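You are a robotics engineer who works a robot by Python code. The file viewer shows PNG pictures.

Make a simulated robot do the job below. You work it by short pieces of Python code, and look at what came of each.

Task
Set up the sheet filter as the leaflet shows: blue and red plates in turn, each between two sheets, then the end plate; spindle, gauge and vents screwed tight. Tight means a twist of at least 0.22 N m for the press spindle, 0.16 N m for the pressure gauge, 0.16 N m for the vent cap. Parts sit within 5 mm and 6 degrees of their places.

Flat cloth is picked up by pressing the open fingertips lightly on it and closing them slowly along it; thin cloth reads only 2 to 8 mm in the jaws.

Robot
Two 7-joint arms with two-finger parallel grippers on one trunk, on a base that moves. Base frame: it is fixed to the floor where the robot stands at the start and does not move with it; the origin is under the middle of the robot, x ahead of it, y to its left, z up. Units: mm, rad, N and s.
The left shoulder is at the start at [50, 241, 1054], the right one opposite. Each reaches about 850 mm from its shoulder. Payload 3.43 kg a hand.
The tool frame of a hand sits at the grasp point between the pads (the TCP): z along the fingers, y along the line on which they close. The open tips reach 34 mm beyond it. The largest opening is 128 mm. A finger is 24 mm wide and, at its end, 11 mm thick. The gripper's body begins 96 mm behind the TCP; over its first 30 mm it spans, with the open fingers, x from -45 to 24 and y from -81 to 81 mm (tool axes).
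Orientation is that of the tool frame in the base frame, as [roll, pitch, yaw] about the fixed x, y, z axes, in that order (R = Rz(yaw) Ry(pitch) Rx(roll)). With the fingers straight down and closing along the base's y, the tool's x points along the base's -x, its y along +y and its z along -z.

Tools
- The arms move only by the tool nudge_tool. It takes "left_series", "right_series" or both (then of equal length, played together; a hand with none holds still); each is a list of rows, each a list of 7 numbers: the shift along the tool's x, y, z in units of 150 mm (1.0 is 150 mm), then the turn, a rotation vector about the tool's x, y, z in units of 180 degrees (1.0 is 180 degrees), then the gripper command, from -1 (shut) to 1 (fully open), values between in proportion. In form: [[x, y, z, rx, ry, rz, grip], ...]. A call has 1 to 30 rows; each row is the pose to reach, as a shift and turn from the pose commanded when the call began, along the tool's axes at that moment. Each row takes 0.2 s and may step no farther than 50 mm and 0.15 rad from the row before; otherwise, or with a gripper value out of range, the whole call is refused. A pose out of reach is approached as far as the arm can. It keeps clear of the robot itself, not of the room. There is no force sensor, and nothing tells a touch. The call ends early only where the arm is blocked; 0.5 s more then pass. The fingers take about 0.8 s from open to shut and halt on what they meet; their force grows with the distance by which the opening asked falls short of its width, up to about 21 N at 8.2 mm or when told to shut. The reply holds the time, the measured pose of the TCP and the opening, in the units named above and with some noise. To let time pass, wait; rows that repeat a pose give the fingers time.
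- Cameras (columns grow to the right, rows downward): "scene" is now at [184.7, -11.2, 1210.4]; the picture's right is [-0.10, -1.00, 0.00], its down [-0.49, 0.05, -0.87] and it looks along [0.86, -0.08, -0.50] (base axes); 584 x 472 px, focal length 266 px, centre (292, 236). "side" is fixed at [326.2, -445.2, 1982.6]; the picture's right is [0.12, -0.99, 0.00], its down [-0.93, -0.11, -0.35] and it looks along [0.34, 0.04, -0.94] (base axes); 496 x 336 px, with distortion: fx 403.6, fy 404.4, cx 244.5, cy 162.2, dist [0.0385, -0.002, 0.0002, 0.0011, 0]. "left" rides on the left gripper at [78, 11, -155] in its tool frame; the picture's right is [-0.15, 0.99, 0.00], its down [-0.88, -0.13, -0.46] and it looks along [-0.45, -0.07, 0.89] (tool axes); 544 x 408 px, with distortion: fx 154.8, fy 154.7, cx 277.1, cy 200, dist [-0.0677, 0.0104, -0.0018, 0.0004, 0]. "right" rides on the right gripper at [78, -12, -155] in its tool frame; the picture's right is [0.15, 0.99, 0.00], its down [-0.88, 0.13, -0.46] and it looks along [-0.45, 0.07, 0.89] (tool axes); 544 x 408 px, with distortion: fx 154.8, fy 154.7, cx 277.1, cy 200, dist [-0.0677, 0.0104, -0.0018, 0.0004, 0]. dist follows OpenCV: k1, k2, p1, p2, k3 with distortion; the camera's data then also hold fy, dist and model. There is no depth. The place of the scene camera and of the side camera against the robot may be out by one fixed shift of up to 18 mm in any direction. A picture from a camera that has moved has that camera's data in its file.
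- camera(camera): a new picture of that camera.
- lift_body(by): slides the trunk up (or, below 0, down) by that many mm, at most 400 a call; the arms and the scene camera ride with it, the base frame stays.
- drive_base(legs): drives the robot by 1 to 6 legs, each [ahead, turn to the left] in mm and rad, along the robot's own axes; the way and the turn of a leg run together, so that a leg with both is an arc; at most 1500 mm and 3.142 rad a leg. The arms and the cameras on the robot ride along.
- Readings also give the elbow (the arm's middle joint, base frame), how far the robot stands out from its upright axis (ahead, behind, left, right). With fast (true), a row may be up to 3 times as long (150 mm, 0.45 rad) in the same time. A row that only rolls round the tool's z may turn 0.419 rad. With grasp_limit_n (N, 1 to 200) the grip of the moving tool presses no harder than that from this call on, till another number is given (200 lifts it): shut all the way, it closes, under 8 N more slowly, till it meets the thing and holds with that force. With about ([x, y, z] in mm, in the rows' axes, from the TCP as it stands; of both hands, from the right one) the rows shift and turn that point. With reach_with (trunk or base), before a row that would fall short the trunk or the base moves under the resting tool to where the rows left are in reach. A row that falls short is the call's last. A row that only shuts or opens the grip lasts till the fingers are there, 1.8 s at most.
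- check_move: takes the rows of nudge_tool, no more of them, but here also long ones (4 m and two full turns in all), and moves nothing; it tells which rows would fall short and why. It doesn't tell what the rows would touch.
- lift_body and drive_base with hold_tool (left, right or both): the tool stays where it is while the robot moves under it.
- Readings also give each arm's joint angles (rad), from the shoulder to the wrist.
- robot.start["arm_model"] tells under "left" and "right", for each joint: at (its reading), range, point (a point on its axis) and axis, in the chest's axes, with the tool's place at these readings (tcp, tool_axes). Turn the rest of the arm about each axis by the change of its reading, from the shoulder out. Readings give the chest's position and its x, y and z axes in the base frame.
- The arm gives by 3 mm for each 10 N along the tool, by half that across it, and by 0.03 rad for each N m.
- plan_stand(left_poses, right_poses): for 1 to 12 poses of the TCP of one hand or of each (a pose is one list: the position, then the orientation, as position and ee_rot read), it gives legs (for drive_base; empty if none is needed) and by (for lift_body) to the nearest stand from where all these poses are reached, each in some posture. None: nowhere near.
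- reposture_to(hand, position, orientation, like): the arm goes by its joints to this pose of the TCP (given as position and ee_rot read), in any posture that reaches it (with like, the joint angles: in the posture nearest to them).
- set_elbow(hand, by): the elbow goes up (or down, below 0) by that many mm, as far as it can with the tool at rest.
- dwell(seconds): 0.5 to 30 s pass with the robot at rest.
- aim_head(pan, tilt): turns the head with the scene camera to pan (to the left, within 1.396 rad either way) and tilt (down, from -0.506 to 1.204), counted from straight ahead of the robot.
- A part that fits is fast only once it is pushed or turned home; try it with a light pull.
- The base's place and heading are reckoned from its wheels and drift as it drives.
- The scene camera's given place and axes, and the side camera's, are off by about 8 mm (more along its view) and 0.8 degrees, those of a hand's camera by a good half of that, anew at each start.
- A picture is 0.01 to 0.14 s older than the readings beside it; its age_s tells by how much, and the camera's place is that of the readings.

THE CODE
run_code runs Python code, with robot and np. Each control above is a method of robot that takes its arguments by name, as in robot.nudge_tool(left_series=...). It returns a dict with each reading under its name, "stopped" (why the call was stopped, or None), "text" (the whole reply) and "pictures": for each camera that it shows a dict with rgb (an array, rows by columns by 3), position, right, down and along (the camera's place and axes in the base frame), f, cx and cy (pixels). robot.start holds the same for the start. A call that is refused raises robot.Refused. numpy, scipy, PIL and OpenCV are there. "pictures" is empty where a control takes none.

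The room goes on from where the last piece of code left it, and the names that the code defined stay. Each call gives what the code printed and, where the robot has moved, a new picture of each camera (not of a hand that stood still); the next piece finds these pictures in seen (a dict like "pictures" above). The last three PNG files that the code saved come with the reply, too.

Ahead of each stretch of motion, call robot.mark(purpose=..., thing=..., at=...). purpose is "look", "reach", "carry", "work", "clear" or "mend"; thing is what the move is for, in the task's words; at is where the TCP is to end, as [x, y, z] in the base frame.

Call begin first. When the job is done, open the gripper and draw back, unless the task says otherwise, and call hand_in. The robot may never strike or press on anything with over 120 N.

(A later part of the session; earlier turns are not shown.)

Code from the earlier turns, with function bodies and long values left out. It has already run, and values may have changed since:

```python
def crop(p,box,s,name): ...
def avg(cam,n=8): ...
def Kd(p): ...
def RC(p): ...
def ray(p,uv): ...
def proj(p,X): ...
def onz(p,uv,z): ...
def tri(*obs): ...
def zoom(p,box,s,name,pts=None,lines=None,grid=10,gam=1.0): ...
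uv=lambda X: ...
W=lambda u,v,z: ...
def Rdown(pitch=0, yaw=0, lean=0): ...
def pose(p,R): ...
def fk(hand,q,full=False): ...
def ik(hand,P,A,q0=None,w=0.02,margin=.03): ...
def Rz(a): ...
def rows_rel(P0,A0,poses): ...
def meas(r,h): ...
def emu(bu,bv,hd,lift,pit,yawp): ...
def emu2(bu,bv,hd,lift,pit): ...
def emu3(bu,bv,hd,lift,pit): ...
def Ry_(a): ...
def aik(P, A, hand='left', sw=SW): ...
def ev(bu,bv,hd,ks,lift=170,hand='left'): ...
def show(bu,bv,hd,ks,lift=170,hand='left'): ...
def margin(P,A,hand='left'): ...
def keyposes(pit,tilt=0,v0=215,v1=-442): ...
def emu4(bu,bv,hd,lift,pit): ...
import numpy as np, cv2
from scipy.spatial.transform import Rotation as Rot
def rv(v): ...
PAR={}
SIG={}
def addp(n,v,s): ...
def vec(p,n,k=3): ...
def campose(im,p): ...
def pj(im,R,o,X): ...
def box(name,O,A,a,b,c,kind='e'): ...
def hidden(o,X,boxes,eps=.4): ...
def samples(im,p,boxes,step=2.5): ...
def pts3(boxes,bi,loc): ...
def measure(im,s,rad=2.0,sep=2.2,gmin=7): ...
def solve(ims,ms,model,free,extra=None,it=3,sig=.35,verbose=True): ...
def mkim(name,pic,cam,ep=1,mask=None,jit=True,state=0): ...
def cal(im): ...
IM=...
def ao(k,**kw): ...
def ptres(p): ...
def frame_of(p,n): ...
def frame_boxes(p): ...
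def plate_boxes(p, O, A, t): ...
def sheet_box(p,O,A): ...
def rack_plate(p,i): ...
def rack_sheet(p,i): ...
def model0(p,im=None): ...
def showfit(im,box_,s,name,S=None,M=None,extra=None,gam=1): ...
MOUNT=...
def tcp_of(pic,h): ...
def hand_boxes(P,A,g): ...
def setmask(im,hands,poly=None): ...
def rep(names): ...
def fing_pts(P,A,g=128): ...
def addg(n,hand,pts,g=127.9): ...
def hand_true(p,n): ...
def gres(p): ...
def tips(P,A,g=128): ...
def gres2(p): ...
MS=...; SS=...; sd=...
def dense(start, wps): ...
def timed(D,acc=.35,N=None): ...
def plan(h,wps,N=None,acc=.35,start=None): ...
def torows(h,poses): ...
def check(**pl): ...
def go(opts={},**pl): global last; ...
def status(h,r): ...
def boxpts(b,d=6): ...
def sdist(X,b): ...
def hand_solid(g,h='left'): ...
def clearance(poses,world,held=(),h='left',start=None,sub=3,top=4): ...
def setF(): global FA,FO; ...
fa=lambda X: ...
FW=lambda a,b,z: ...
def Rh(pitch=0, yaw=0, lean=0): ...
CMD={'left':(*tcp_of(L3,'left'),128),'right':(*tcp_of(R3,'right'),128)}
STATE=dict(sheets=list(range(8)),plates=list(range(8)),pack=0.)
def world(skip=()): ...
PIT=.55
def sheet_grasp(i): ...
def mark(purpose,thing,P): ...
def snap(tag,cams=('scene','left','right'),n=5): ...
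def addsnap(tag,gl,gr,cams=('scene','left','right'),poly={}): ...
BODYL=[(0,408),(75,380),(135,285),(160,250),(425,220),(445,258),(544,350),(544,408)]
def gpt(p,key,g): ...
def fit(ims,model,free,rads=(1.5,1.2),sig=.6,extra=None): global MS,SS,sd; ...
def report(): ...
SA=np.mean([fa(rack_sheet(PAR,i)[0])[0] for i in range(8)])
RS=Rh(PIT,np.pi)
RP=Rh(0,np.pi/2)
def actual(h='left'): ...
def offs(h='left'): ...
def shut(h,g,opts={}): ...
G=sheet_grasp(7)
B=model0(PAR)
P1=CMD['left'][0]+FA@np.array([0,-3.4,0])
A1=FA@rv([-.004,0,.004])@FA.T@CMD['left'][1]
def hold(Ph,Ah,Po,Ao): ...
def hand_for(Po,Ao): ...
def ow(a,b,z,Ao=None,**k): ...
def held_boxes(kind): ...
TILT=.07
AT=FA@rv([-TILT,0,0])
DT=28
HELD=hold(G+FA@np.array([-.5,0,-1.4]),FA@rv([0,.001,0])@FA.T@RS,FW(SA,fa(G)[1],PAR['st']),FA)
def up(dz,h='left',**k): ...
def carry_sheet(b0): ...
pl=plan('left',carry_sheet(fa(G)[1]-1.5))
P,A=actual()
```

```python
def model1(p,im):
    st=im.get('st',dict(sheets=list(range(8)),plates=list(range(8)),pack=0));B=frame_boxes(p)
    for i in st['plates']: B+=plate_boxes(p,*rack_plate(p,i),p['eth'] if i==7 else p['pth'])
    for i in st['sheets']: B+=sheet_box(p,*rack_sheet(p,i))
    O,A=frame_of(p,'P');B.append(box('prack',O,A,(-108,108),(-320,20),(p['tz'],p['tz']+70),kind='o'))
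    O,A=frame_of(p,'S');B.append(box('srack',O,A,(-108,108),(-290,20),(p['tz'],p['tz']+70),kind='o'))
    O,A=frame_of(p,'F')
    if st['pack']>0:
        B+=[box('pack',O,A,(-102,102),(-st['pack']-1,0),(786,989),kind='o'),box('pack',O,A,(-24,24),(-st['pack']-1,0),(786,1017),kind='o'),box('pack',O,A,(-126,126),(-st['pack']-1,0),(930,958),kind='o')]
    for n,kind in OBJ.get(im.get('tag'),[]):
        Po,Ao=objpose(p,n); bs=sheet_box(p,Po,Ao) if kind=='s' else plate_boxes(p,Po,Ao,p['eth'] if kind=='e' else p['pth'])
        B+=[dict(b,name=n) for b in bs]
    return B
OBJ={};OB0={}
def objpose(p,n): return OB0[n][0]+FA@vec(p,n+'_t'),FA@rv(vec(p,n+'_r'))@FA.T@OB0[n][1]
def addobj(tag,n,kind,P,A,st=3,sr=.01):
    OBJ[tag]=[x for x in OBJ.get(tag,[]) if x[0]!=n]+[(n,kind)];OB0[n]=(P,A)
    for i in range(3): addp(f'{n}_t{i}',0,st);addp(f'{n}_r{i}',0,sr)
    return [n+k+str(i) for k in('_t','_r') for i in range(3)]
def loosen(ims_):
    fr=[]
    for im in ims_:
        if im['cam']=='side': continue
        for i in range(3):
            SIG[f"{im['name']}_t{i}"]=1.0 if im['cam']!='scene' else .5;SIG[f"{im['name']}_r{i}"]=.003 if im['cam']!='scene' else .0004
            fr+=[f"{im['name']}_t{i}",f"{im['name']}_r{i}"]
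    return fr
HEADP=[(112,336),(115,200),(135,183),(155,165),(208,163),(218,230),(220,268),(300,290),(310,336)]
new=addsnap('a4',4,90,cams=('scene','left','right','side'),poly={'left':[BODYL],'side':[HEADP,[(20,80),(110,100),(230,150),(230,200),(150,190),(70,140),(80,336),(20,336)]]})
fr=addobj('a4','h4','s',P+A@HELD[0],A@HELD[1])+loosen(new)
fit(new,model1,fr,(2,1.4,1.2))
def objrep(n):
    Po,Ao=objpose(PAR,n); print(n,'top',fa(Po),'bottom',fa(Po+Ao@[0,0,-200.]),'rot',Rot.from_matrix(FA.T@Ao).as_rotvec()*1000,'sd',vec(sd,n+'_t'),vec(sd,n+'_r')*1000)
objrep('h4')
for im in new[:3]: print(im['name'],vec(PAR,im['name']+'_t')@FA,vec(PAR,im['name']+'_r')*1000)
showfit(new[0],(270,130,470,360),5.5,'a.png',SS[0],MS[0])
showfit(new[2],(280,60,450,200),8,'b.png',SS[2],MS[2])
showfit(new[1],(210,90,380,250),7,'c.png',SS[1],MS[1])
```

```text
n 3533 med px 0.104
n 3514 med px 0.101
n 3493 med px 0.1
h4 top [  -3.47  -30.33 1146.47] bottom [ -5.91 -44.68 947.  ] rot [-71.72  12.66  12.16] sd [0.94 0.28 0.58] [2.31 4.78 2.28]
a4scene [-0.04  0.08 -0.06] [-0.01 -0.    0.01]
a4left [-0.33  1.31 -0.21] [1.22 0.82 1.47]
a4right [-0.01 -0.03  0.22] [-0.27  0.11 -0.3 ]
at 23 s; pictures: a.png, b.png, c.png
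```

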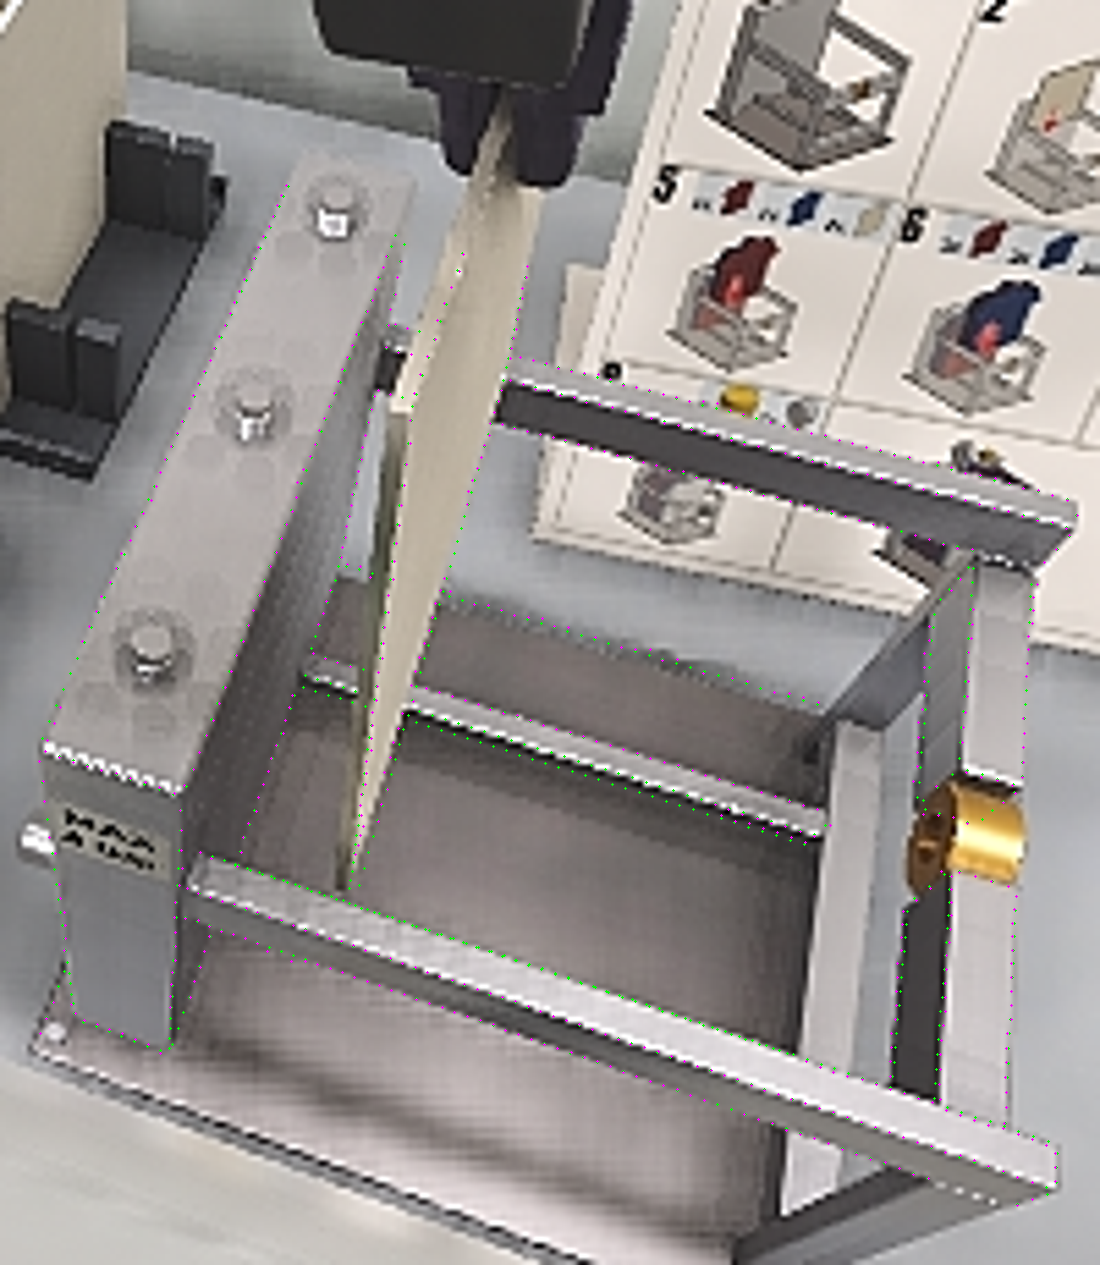

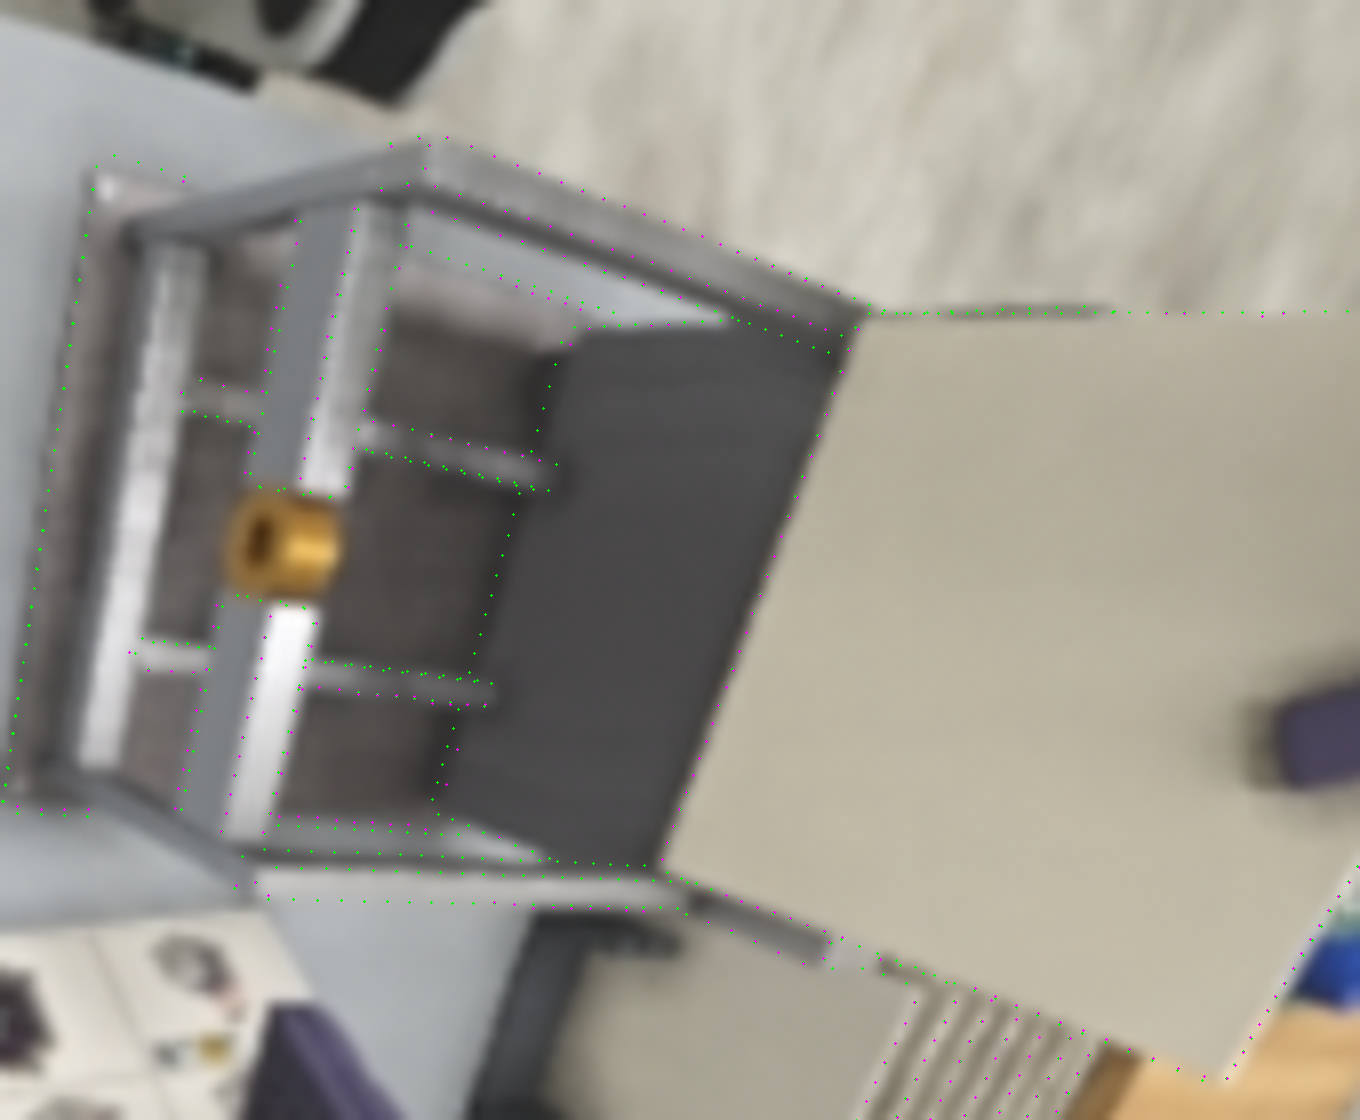

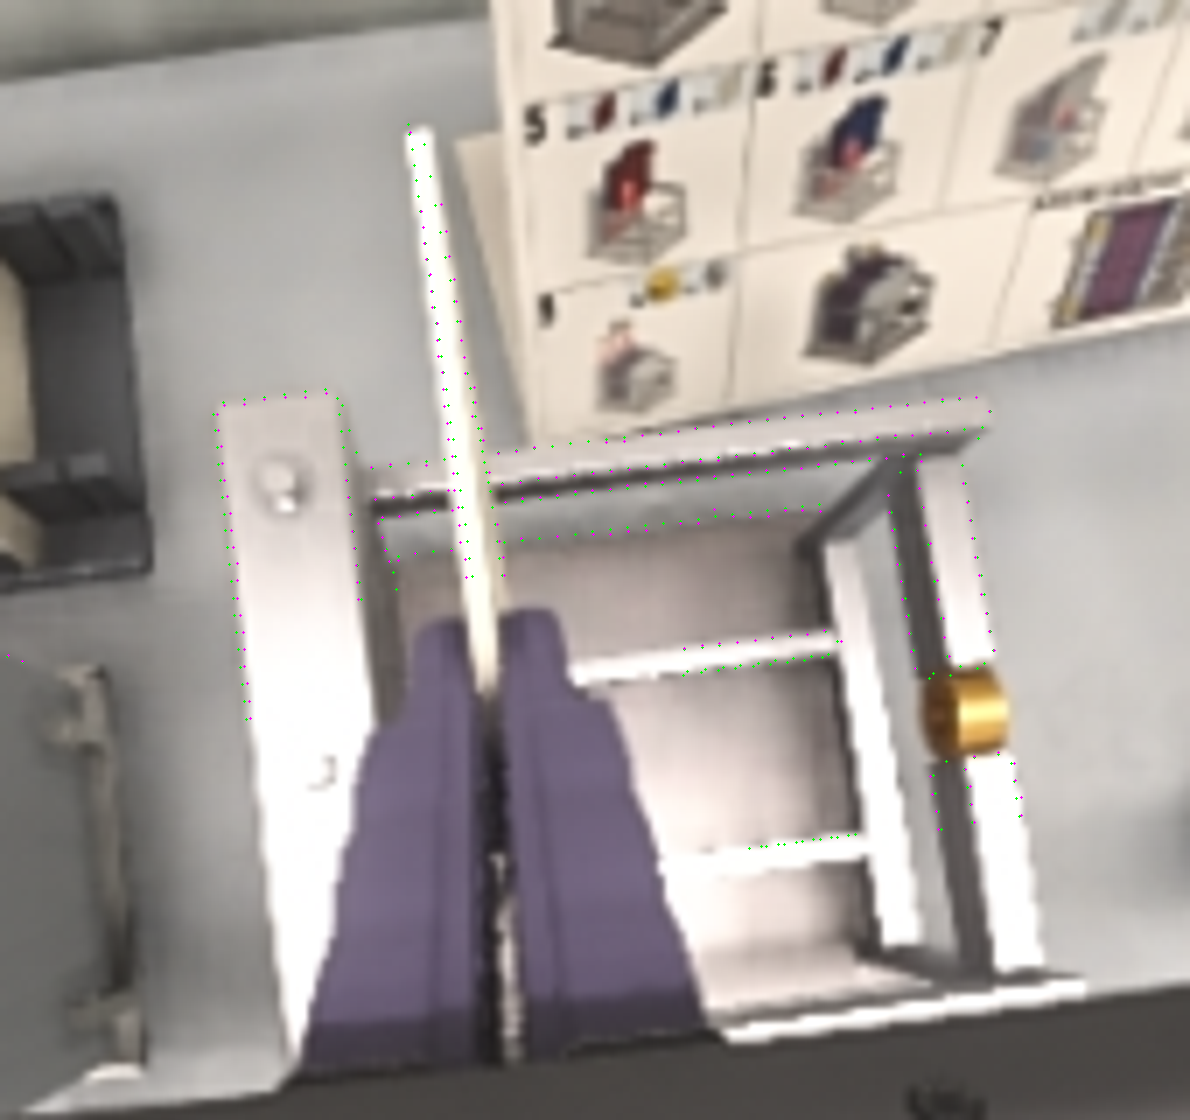

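```python
def correct(Pest,Aest,Pt,At,h='left'):
    # commanded pose that takes the held thing from its estimated pose to the target
    D=At@Aest.T; return Pt+D@(CMD[h][0]-Pest),D@CMD[h][1]
Pe=FW(-3.4,-30.3,1146);Ae=FA@rv([-.071,.0095,0])
P1,A1=correct(Pe,Ae,FW(0,-DT,1137),AT)
go(left=plan('left',[dict(P=P1,A=A1,v=8)]))
def heldfit(tag,kind,cams=('scene','left','right'),g=4,n=4,rads=(2,1.4,1.2),sr=.005):
    global new
    o=snap(tag,cams=cams,n=n);P,A=tcp_of(o['left'],'left');print('by pose data',fa(P+A@HELD[0]),Rot.from_matrix(FA.T@A@HELD[1]).as_rotvec()*1000)
    new=addsnap(tag,g,90,cams=cams,poly={'left':[BODYL]})
    fr=addobj(tag,'h'+tag,kind,P+A@HELD[0],A@HELD[1],2,sr)+loosen(new)
    fit(new,model1,fr,rads);objrep('h'+tag)
    for im in new: print('  ',im['name'],vec(PAR,im['name']+'_t')@FA,vec(PAR,im['name']+'_r')*1000)
    return objpose(PAR,'h'+tag)
s=open('ba.py').read().replace("g=np.where(s['ridge'][:,None],rg*1.5,g)","g=np.where(s['ridge'][:,None],np.where(l[:,5:-5]>200,rg*1.5,0),g)");open('ba.py','w').write(s);exec(s[s.index('def samples'):])
Pe,Ae=heldfit('a5','s')
showfit(new[0],(300,150,400,310),7,'a.png',SS[0],MS[0])
showfit(new[2],(330,80,450,200),10,'b.png',SS[2],MS[2])
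```

```text
left t 24.0 at [  -8.05  -25.8  1136.9 ] err [-0.93 -0.27 -2.63] rot [ 2.88  7.15 -3.61] open 3.0 q [ 1.95  0.39 -1.48  2.19 -1.7   1.63  1.81] chest 1222.3
by pose data [   1.48  -27.64 1134.67] [-68.68  -0.32  -4.4 ]
n 2780 med px 0.107
n 2755 med px 0.101
n 2739 med px 0.1
ha5 top [   0.81  -25.97 1135.76] bottom [  0.57 -40.03 936.26] rot [-70.33   1.09  -3.96] sd [0.71 0.37 0.83] [2.37 3.92 3.02]
   a5scene [-0.02 -0.03  0.04] [-0.04  0.08 -0.01]
   a5left [-0.32  0.23  0.26] [ 0.81  1.82 -0.3 ]
   a5right [-0.08  0.05  0.07] [-0.17 -0.23 -0.09]
at 24 s; pictures: scene, left, side, a.png, b.png
```

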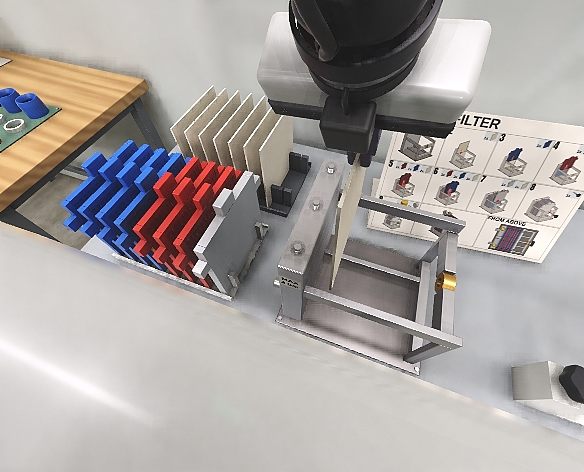

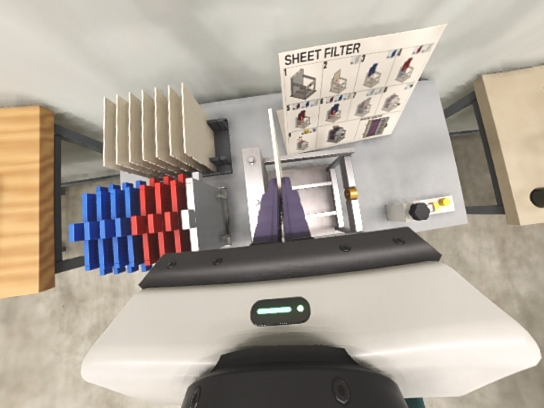

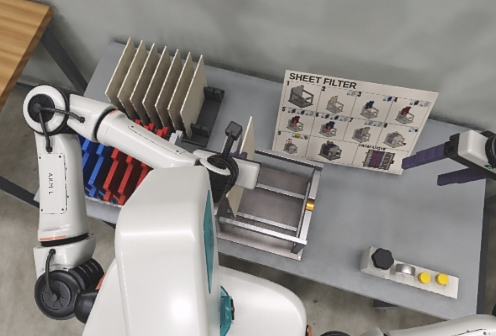

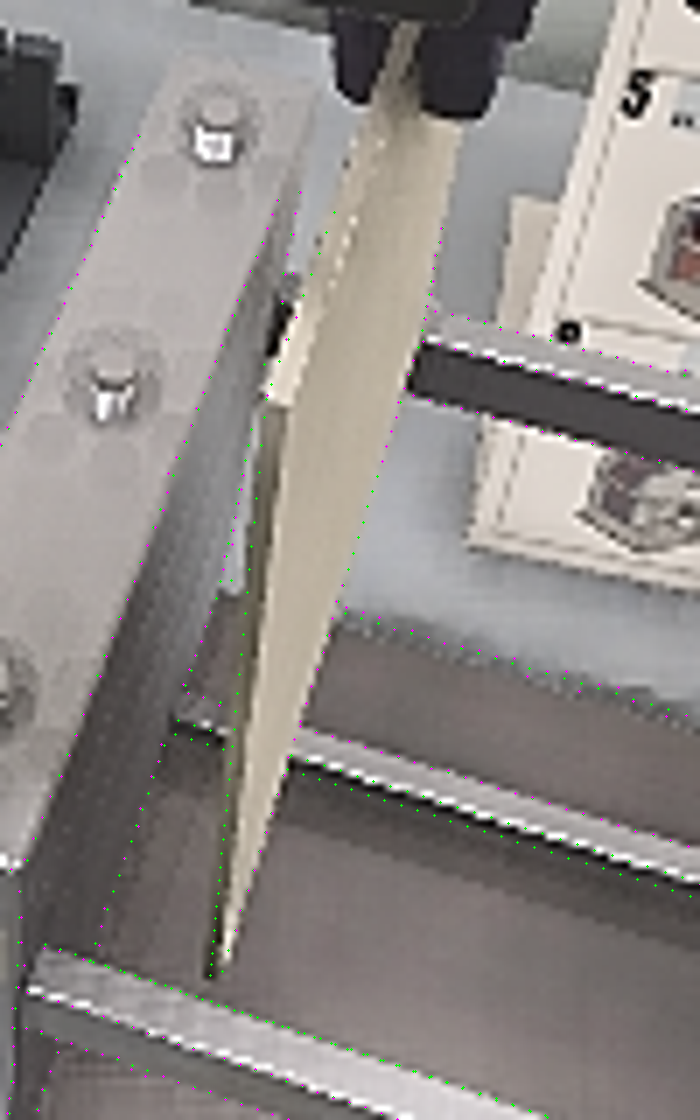

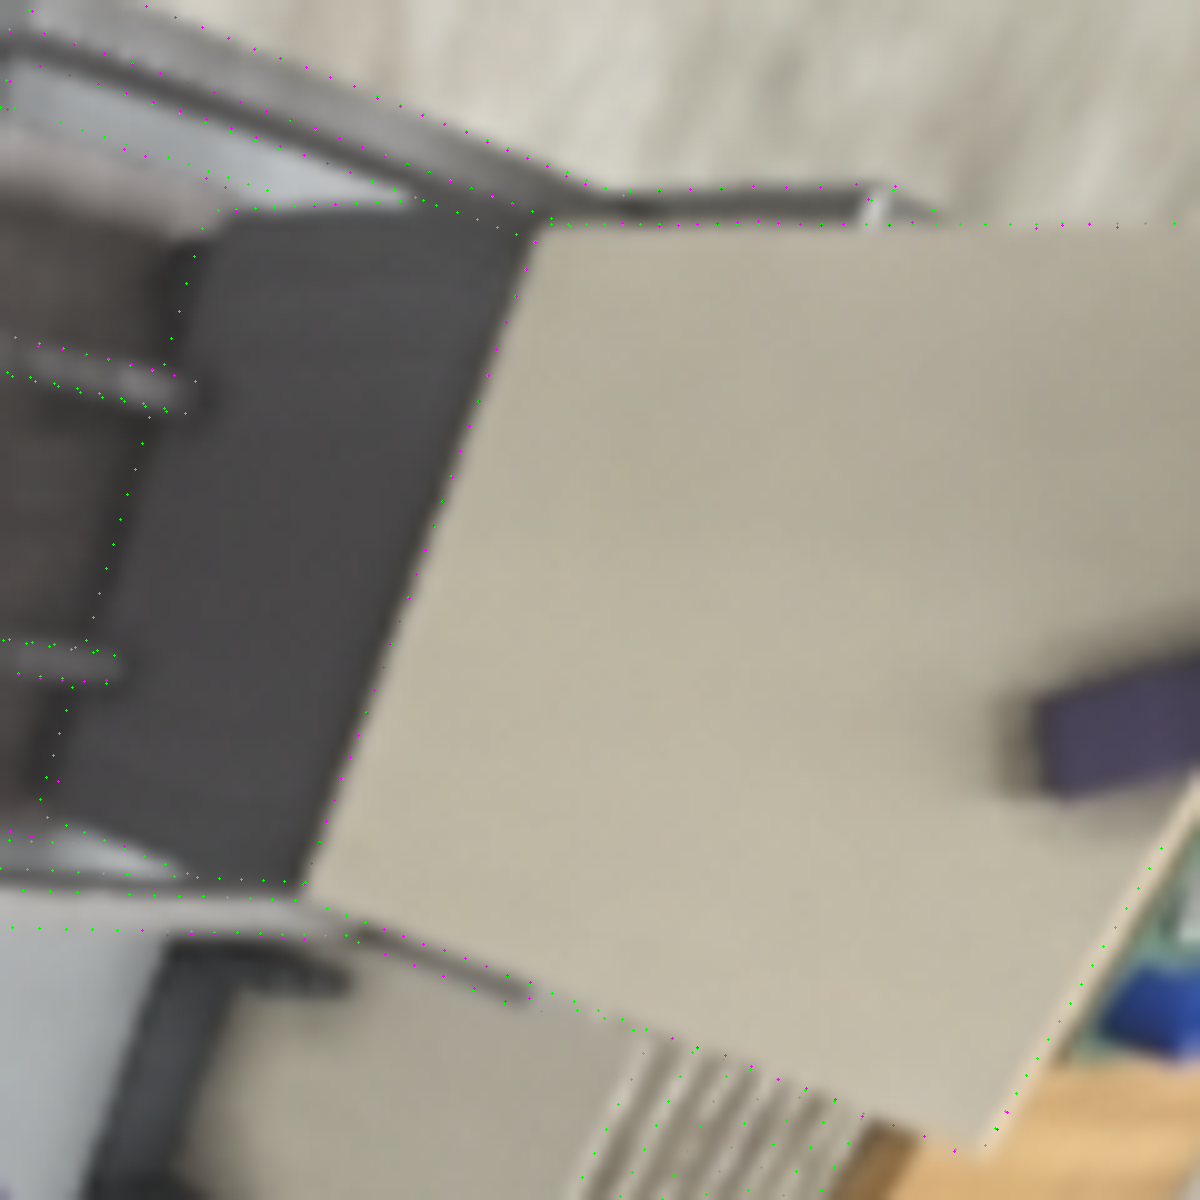

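```python
P1,A1=correct(Pe+FA@np.array([.2,0,0]),Ae,FW(0,-DT,988),AT)
P0=CMD['left'][0]
pl=plan('left',[dict(P=P0+(P1-P0)*.1+FA@np.array([-.6,0,0]),v=12,A=A1),dict(P=P0+(P1-P0)*.9,v=36,A=A1),dict(P=P1,A=A1,v=12)])
print(len(pl)); go(left=pl)
Pe,Ae=heldfit('a6','s')
showfit(new[0],(280,150,420,330),7,'a.png',SS[0],MS[0])
showfit(new[2],(290,70,450,200),8,'b.png',SS[2],MS[2])
```

```text
8
left t 26.3 at [ -9.1  -29.92 991.2 ] err [-0.95 -2.34 -0.56] rot [-1.57  3.93  0.77] open 3.0 q [ 1.7   0.33 -1.8   2.26 -2.14  1.5   2.02] chest 1223.6
by pose data [ -0.14 -30.5  988.59] [-73.34  -5.39   3.  ]
n 2657 med px 0.136
n 2644 med px 0.119
n 2633 med px 0.112
ha6 top [ -0.74 -29.12 988.42] bottom [  0.28 -44.11 788.99] rot [-75.03  -5.01   2.74] sd [0.81 0.38 1.13] [3.38 4.54 4.11]
   a6scene [ 0.03  0.06 -0.05] [-0.05 -0.01  0.01]
   a6left [ 0.24  0.09 -0.68] [ 1.86  0.98 -0.68]
   a6right [ 0.01 -0.1   0.16] [ 0.11 -0.49  0.77]
at 26 s; pictures: scene, left, side, a.png, b.png
```

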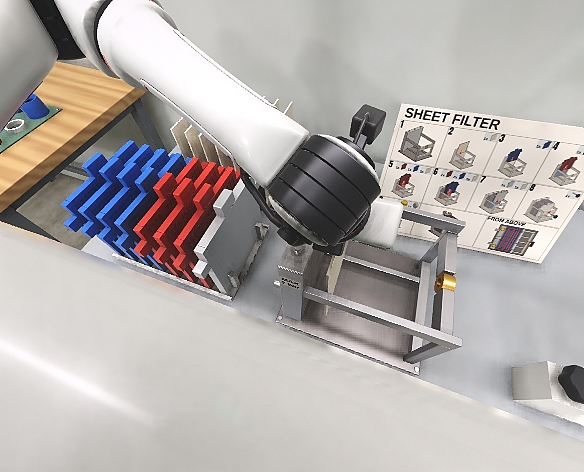

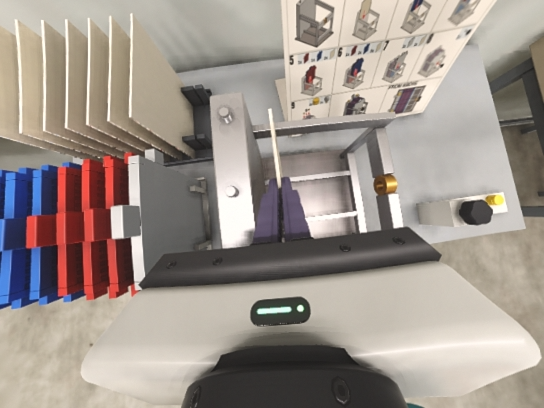

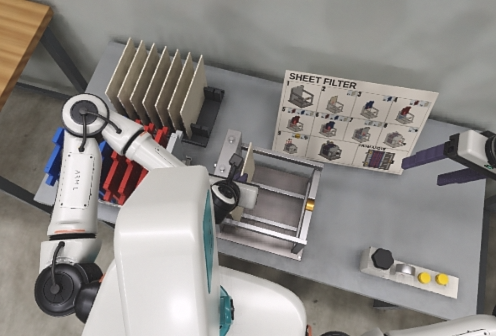

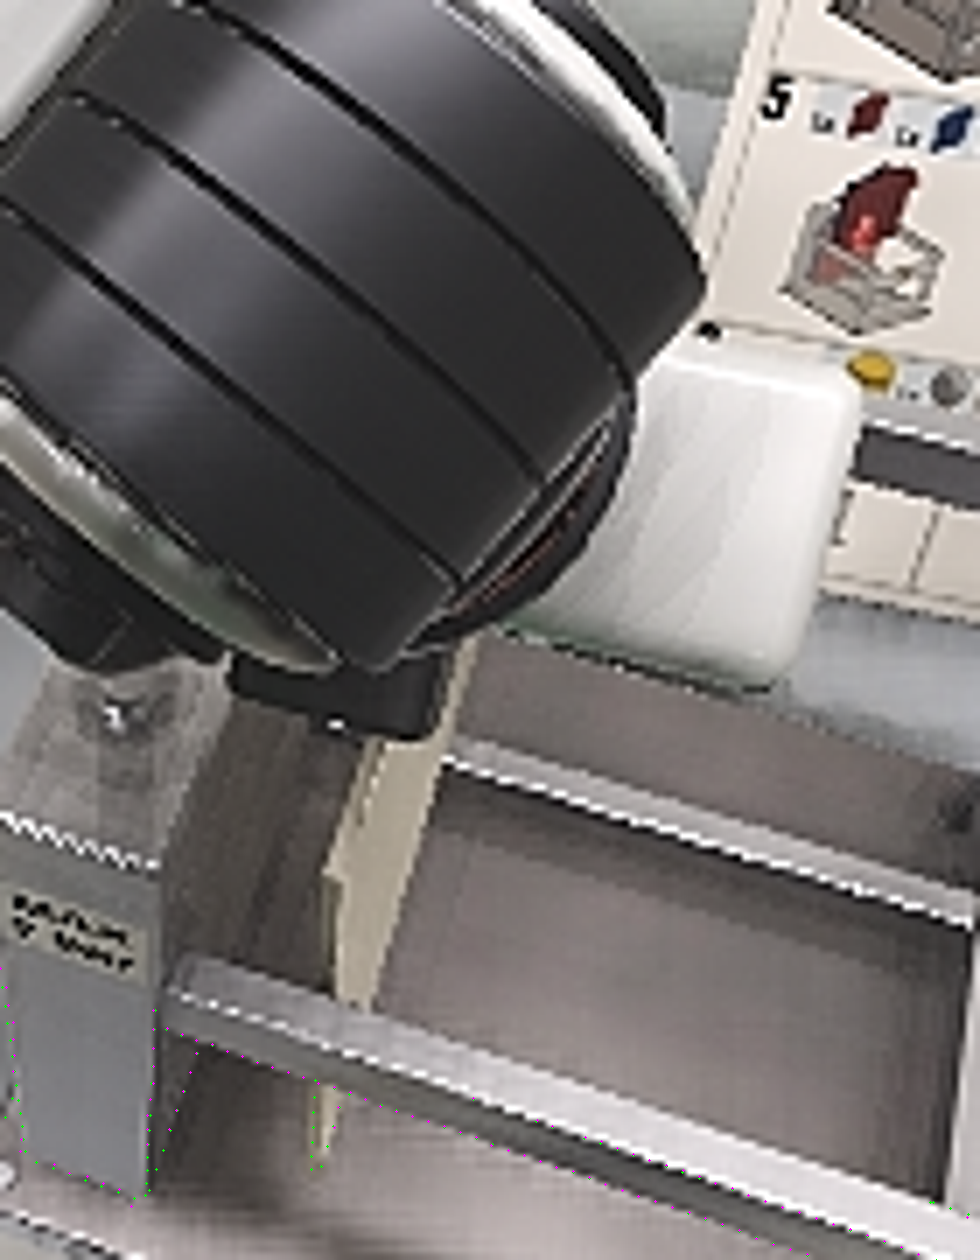

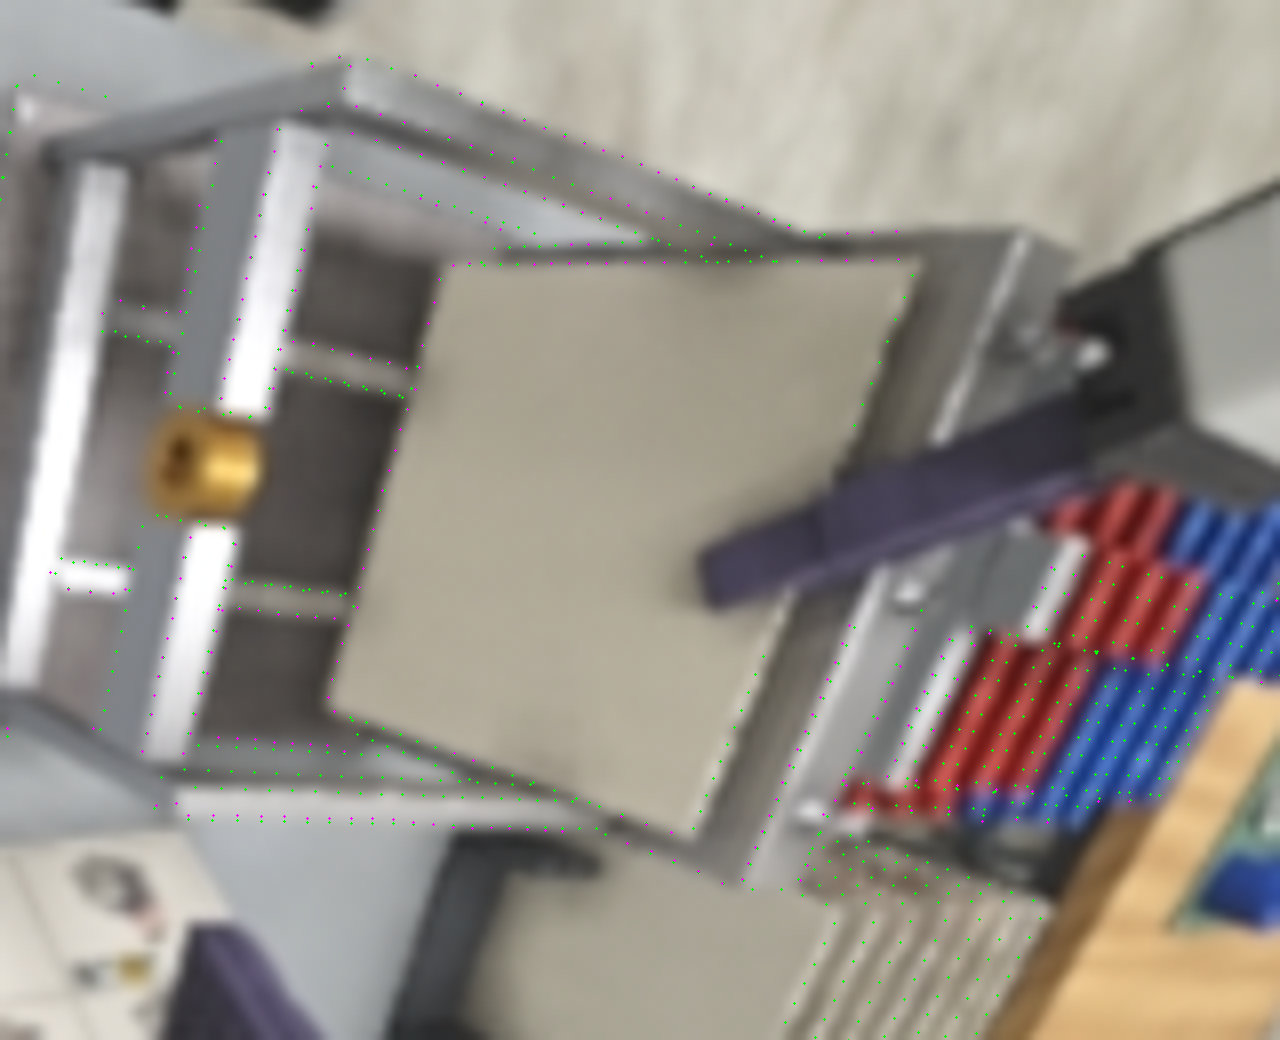

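```python
OFFB=-3.5
def plate_grasp(i):
    c=fa(rack_plate(PAR,i)[0]); return FW(c[0],c[1]+OFFB,PAR['pt']+38)
def release_sheet_to(i,stop=38):
    Gp=plate_grasp(i);P0,A0,_=CMD['left'];ax=AT[:,2]
    w=[dict(P=P0+ax*42,A=A0,g=10,v=30),dict(P=P0+ax*92,g=66,r=45),dict(P=Gp+FA@np.array([0,-20,92.]),g=66,r=50),dict(P=Gp+[0,0,stop],A=RP,g=66,v=36)]
    return [(P0,A0,10)]+plan('left',w)
pl=release_sheet_to(3); print(len(pl),check(left=pl),clearance(pl,world()))
mark('clear','filter sheet',CMD['left'][0]+[0,0,90])
go(left=pl[:1])
mark('reach','blue plate',plate_grasp(3))
go(left=pl[1:])
o=snap('b1',cams=('scene','left','right'),n=4)
zoom(o['scene'],(270,150,470,360),5.5,'a.png',grid=0)
```

```text
17 every row is in reach [(('tip', 'stud'), -5.5, 3), (('tip', 'head'), -5.0, 3), (('finger', 'head'), 2.0, 1), (('finger', 'stud'), 14.0, 1)]
left t 27.0 at [-10.22 -30.51 989.7 ] err [-2.07 -2.93 -2.06] rot [-1.57  3.93  0.77] open 10.1 q [ 1.7   0.33 -1.81  2.26 -2.14  1.5   2.02] chest 1223.5
left t 30.6 at [ -16.54  348.29 1026.3 ] err [-1.53 -1.79  3.59] rot [-2.    3.59 -1.04] open 65.7 q [ 1.77  1.41 -1.66  1.95 -1.5   1.66 -1.03] chest 1223.4
at 31 s; pictures: scene, left, side, a.png
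```

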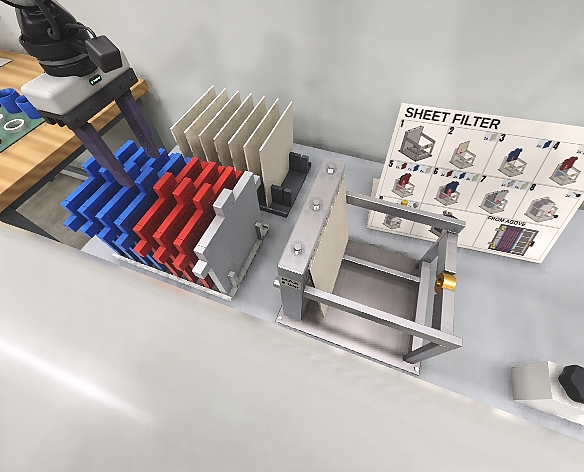

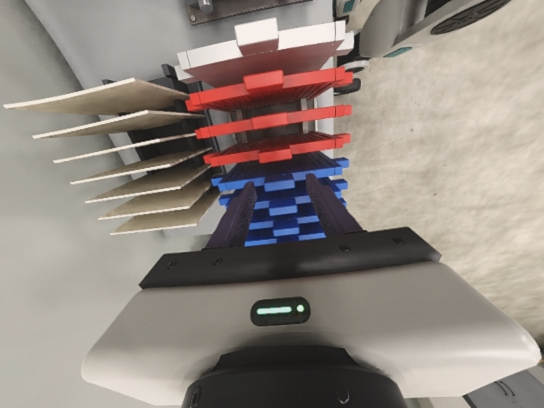

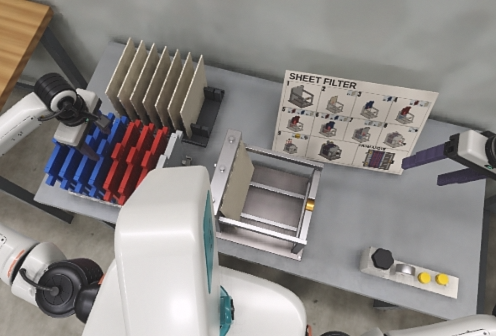

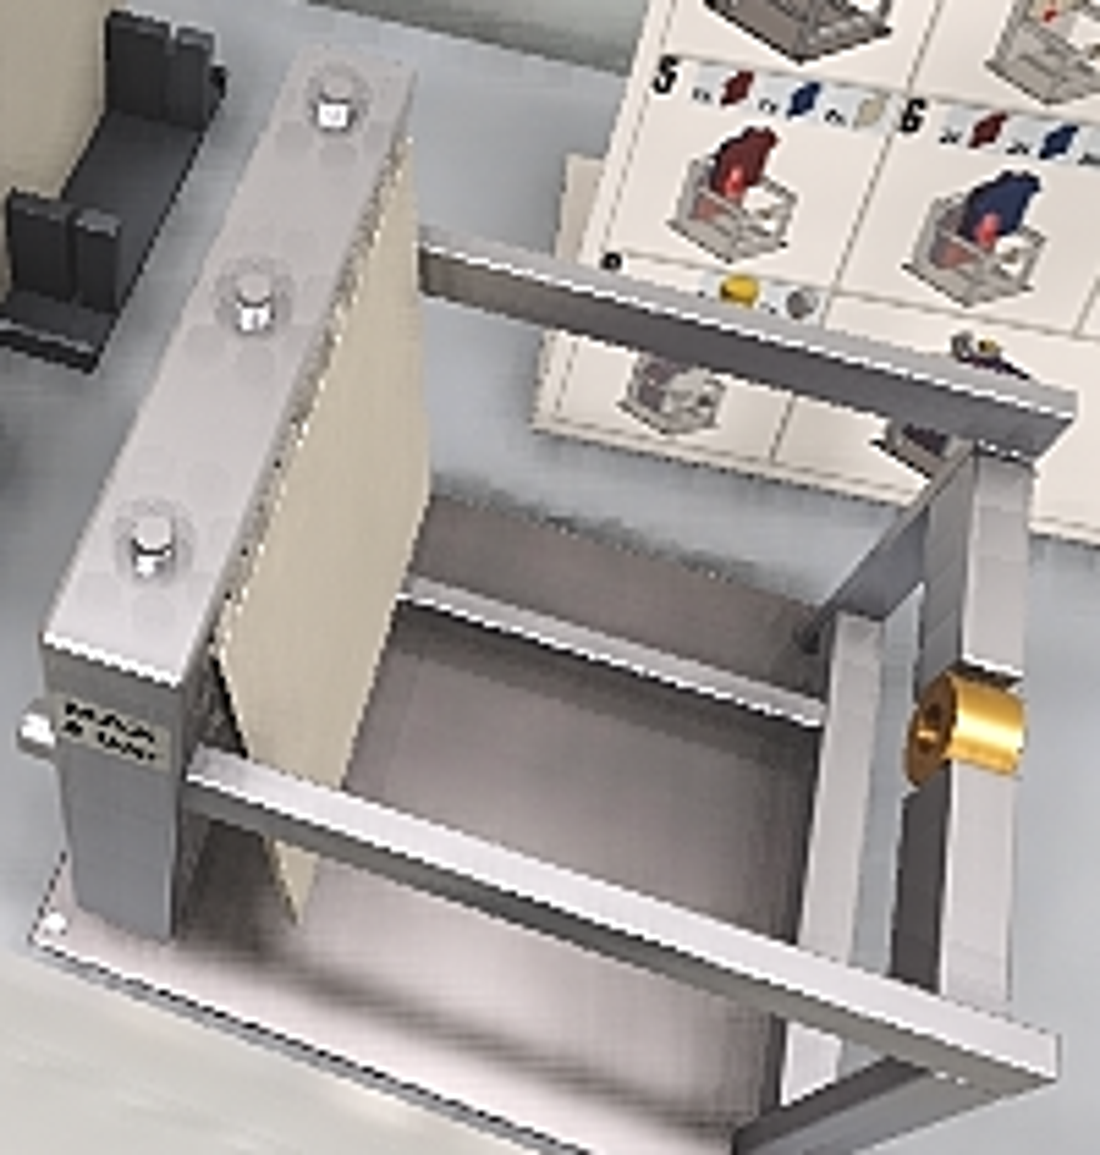

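```python
new=addsnap('b1',66,90,poly={'left':[BODYL]})
LEAN=lambda d:FA@rv([-np.arcsin(d/200),0,0])
fr=addobj('b1','l1','s',FW(0,-2,983.5),LEAN(42),2,.02)+loosen(new)
fit(new,model1,fr,(2,1.4));objrep('l1')
for t in('a2left','a3left'): loosen([IM[t]])
for im in IM.values():
    if im['cam']=='right' and im['ep']==1:
        for i in range(3): SIG[f"{im['name']}_t{i}"]=2.
use=[n for n in IM if n not in('a3left','a4side','a5scene','a5right','a6right','a4right','a6scene','a4scene')]
ims=[IM[n] for n in use]
IM['a2left']['st']=dict(sheets=list(range(8)),plates=list(range(8)),pack=0)
free0=[n for n in PAR if not n.startswith('X') and n not in('tz','pp','lct') and not any(n.startswith(k+'_') for k in IM if k not in use)]
fit(ims,model1,free0,(1.4,1.2),extra=gres)
free0=[n for n in free0 if n[0] not in 'hl' or n[:2] in('hw','hT','hz','li','lw','lt','le')]
report(); setF(); print((gres(PAR).reshape(-1,2)/4).T);objrep('l1')
P,A=hand_true(PAR,'b1left');print(fa(P),fa(plate_grasp(3)),(CMD['left'][0]-P)@FA)
k=use.index('b1left');showfit(IM['b1left'],(170,10,370,260),4.6,'a.png',SS[k],MS[k],extra=tips(P,A,66))
```

```text
n 3180 med px 0.15
n 3172 med px 0.146
l1 top [  0.14  -3.96 984.7 ] bottom [ -0.07 -42.09 788.37] rot [-191.86    1.49    4.25] sd [0.86 0.68 1.17] [4.51 7.52 6.15]
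n 16841 med px 0.132
n 16799 med px 0.109
F_u=692.5(0.4) F_v=-281.8(0.4) F_yaw=-6.6(1.0) hw=116.8(0.3) hT=38.3(0.2) hz=1000.1(0.7) ri=102.6(0.2) rw=11.8(0.2) rt=933.9(0.7) rh=23.4(0.2) rl=235.4(0.5) li=45.3(0.2) lw=11.4(0.3) lt=789.0(0.8) bw=131.2(0.7) bt=749.1(1.4) cbw=18.9(0.2) ct=906.5(0.7) P_u=680.8(0.6) P_v=197.3(0.9) P_yaw=-7.2(1.0) pw=99.8(0.2) pt=947.4(0.7) pth=13.7(0.1) eth=17.5(0.1) tw=21.4(0.1) tt=975.0(0.6) ew=123.8(0.3) et=915.3(0.7) eb=893.3(0.7) S_u=945.9(0.7) S_v=137.3(0.9) S_yaw=-8.0(1.3) sw=100.0(0.2) st=947.0(0.7) fx=11.6(0.2) fy=0.9(0.3) fz=34.0(0.5) scx=22.7(0.4) scz=-104.9(0.7) scya=30.2(0.4) scyb=54.7(0.5) scyc=-29.2(0.3) scyd=-53.7(0.3) cb0=216.1(0.3)
pv0=0.4(0.7) pv1=-41.6(0.7) pv2=-83.7(0.7) pv3=-125.7(0.7) pv4=-167.6(0.7) pv5=-209.7(0.7) pv6=-251.7(0.7) pv7=-293.7(0.7)
sv0=-0.9(0.8) sv1=-38.8(0.7) sv2=-77.3(0.7) sv3=-115.2(0.7) sv4=-153.1(0.7) sv5=-191.0(0.7) sv6=-229.1(0.7) sv7=-267.2(0.8)
scene_t0=6.6(2.8) scene_t1=-0.2(1.9) scene_t2=-3.8(1.8) scene_r0=3.8(0.6) scene_r1=13.5(0.7) scene_r2=-2.4(0.7)
side_t0=9.6(2.4) side_t1=14.6(2.8) side_t2=-1.3(1.8) side_r0=1.3(2.4) side_r1=-8.4(2.1) side_r2=-7.7(1.1)
left_t0=-3.5(0.3) left_t1=1.7(0.4) left_t2=0.4(0.7) left_r0=3.2(1.2) left_r1=-1.0(1.0) left_r2=2.1(1.2)
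right_t0=1.8(0.3) right_t1=-0.7(0.4) right_t2=6.4(0.8) right_r0=-2.2(1.6) right_r1=-1.2(1.3) right_r2=-5.8(1.5)
shift0=-11.2(0.8) shift1=-6.0(2.9) shift2=-1.0(2.6) od0=4.9(0.7) od1=-6.9(0.7) od2=-6.6(0.7)
L3 [ 0.16 -0.36 -0.34] [ 0.11 -0.7  -0.45]
R3 [ 0.72 -1.11  0.17] [-0.09 -0.54 -0.69]
R0 [-0.02  0.1   0.07] [-0.09 -0.35 -0.2 ]
L0 [0.03 0.   0.01] [0.21 0.15 0.25]
R1 [-0.05 -0.12  0.08] [-0.1   0.81 -0.66]
L1 [ 0.02  0.11 -0.1 ] [-0.17 -0.9  -0.24]
a1left [ 0.01  0.39 -0.25] [-0.11 -0.15  0.14]
a1right [ 0.18 -0.57  1.08] [-0.04 -0.07  0.35]
a2left [ 0.02 -0.52 -0.6 ] [-0.46  0.01  0.35]
a3left [0. 0. 0.] [0. 0. 0.]
a4left [-0.38  1.29 -0.04] [ 0.1  -0.46  1.05]
a4right [-0.01 -0.03  0.22] [-0.27  0.11 -0.3 ]
a5left [-0.2  -0.07  0.34] [ 0.21  1.01 -0.25]
a5right [-0.08  0.05  0.07] [-0.17 -0.23 -0.09]
a6left [ 0.53 -0.2  -0.43] [ 1.84 -0.   -0.57]
a6right [ 0.01 -0.1   0.16] [ 0.11 -0.49  0.77]
b1left [-0.24 -0.1   0.34] [-0.63  2.68  0.82]
b1right [ 0.18 -0.59  1.05] [-0.07 -0.09  0.62]
[[-3.83 -3.4  -2.28 -2.33 -1.51 -1.76 -2.04 -0.76  0.06 -1.19  0.01 -0.14  0.11 -0.   -0.05  0.02 -0.99 -0.04 -0.05 -0.74  0.05 -0.01 -0.17  0.13  0.18 -0.57]
 [-0.42 -0.1   0.07  0.22  0.25 -0.04  0.06  0.03 -0.17 -0.03 -0.04 -0.2   0.    0.16 -0.09  0.04 -0.49 -0.41 -0.02 -0.03 -0.2  -0.03  0.22 -0.38 -1.27  0.83]]
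l1 top [  0.07  -3.97 984.92] bottom [ -0.14 -42.16 788.61] rot [-192.14    1.36    3.08] sd [0.94 0.77 1.27] [4.62 7.76 6.31]
[ -17.34  348.73 1025.58] [-14.92 349.82 985.36] [ 2.38  1.63 -2.87]
at 31 s; pictures: a.png
```

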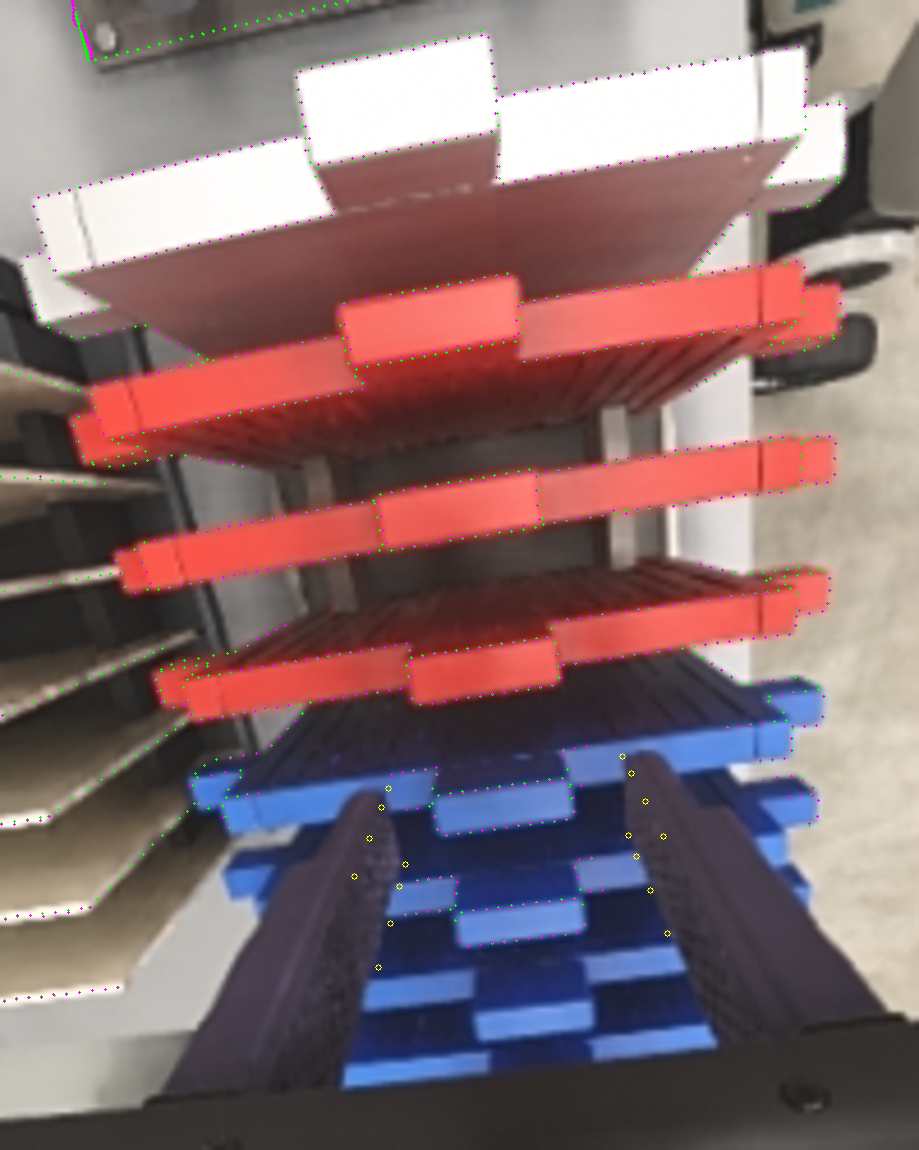

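```python
RS=Rh(PIT,np.pi);RP=Rh(0,np.pi/2);AT=FA@rv([-TILT,0,0]);SA=np.mean([fa(rack_sheet(PAR,i)[0])[0] for i in range(8)])
def safe(pl,W_,held=(),lim=1.,h='left',ign=()):
    c=[x for x in clearance(pl,W_,held,h=h,top=12) if x[0] not in ign]; print(len(pl),'rows',c[:4])
    if c and c[0][1]<lim: raise RuntimeError('too close')
def camfit(tag,g,cams=('left',),n=3):
    global new
    o=snap(tag,cams=('left','right') if 'scene' not in cams else ('scene','left','right'),n=n)
    new=addsnap(tag,g,90,cams=cams,poly={'left':[BODYL]});fit(new,model1,loosen(new),(1.8,1.2))
    im=IM[tag+'left'];R,o_=campose(im,PAR);Rn=rv(vec(PAR,'left_r')).T@R
    A=Rn.T@MOUNT['left'][1];P=o_-Rn.T@vec(PAR,'left_t')-A@MOUNT['left'][0]
    return P,A
Gp=plate_grasp(3)
pl=plan('left',[dict(P=Gp+FA@np.array([2,1.4,.3]),A=FA@rv([.002,-.004,0])@FA.T@RP,g=66,v=25)]);safe(pl,world())
go(left=pl)
P,A=camfit('b2',66);print('actual-target',(P-Gp)@FA,Rot.from_matrix(A@RP.T).as_rotvec()@FA*1000)
```

```text
3 rows [(('tip', 'pl3'), 4.1, 2), (('tip', 'tab3'), 9.5, 2), (('finger', 'tab3'), 16.6, 2), (('tip', 'pl4'), 21.3, 2)]
left t 31.7 at [-15.58 350.45 988.2 ] err [-2.66 -0.76  2.54] rot [-3.    1.4   2.63] open 65.7 q [ 1.69  1.41 -1.7   1.96 -1.56  1.55 -1.03] chest 1223.4
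n 1162 med px 0.23
n 1189 med px 0.23
actual-target [-0.62 -0.09  1.81] [ 4.01 -3.58  0.82]
at 32 s; pictures: scene, left, side
```

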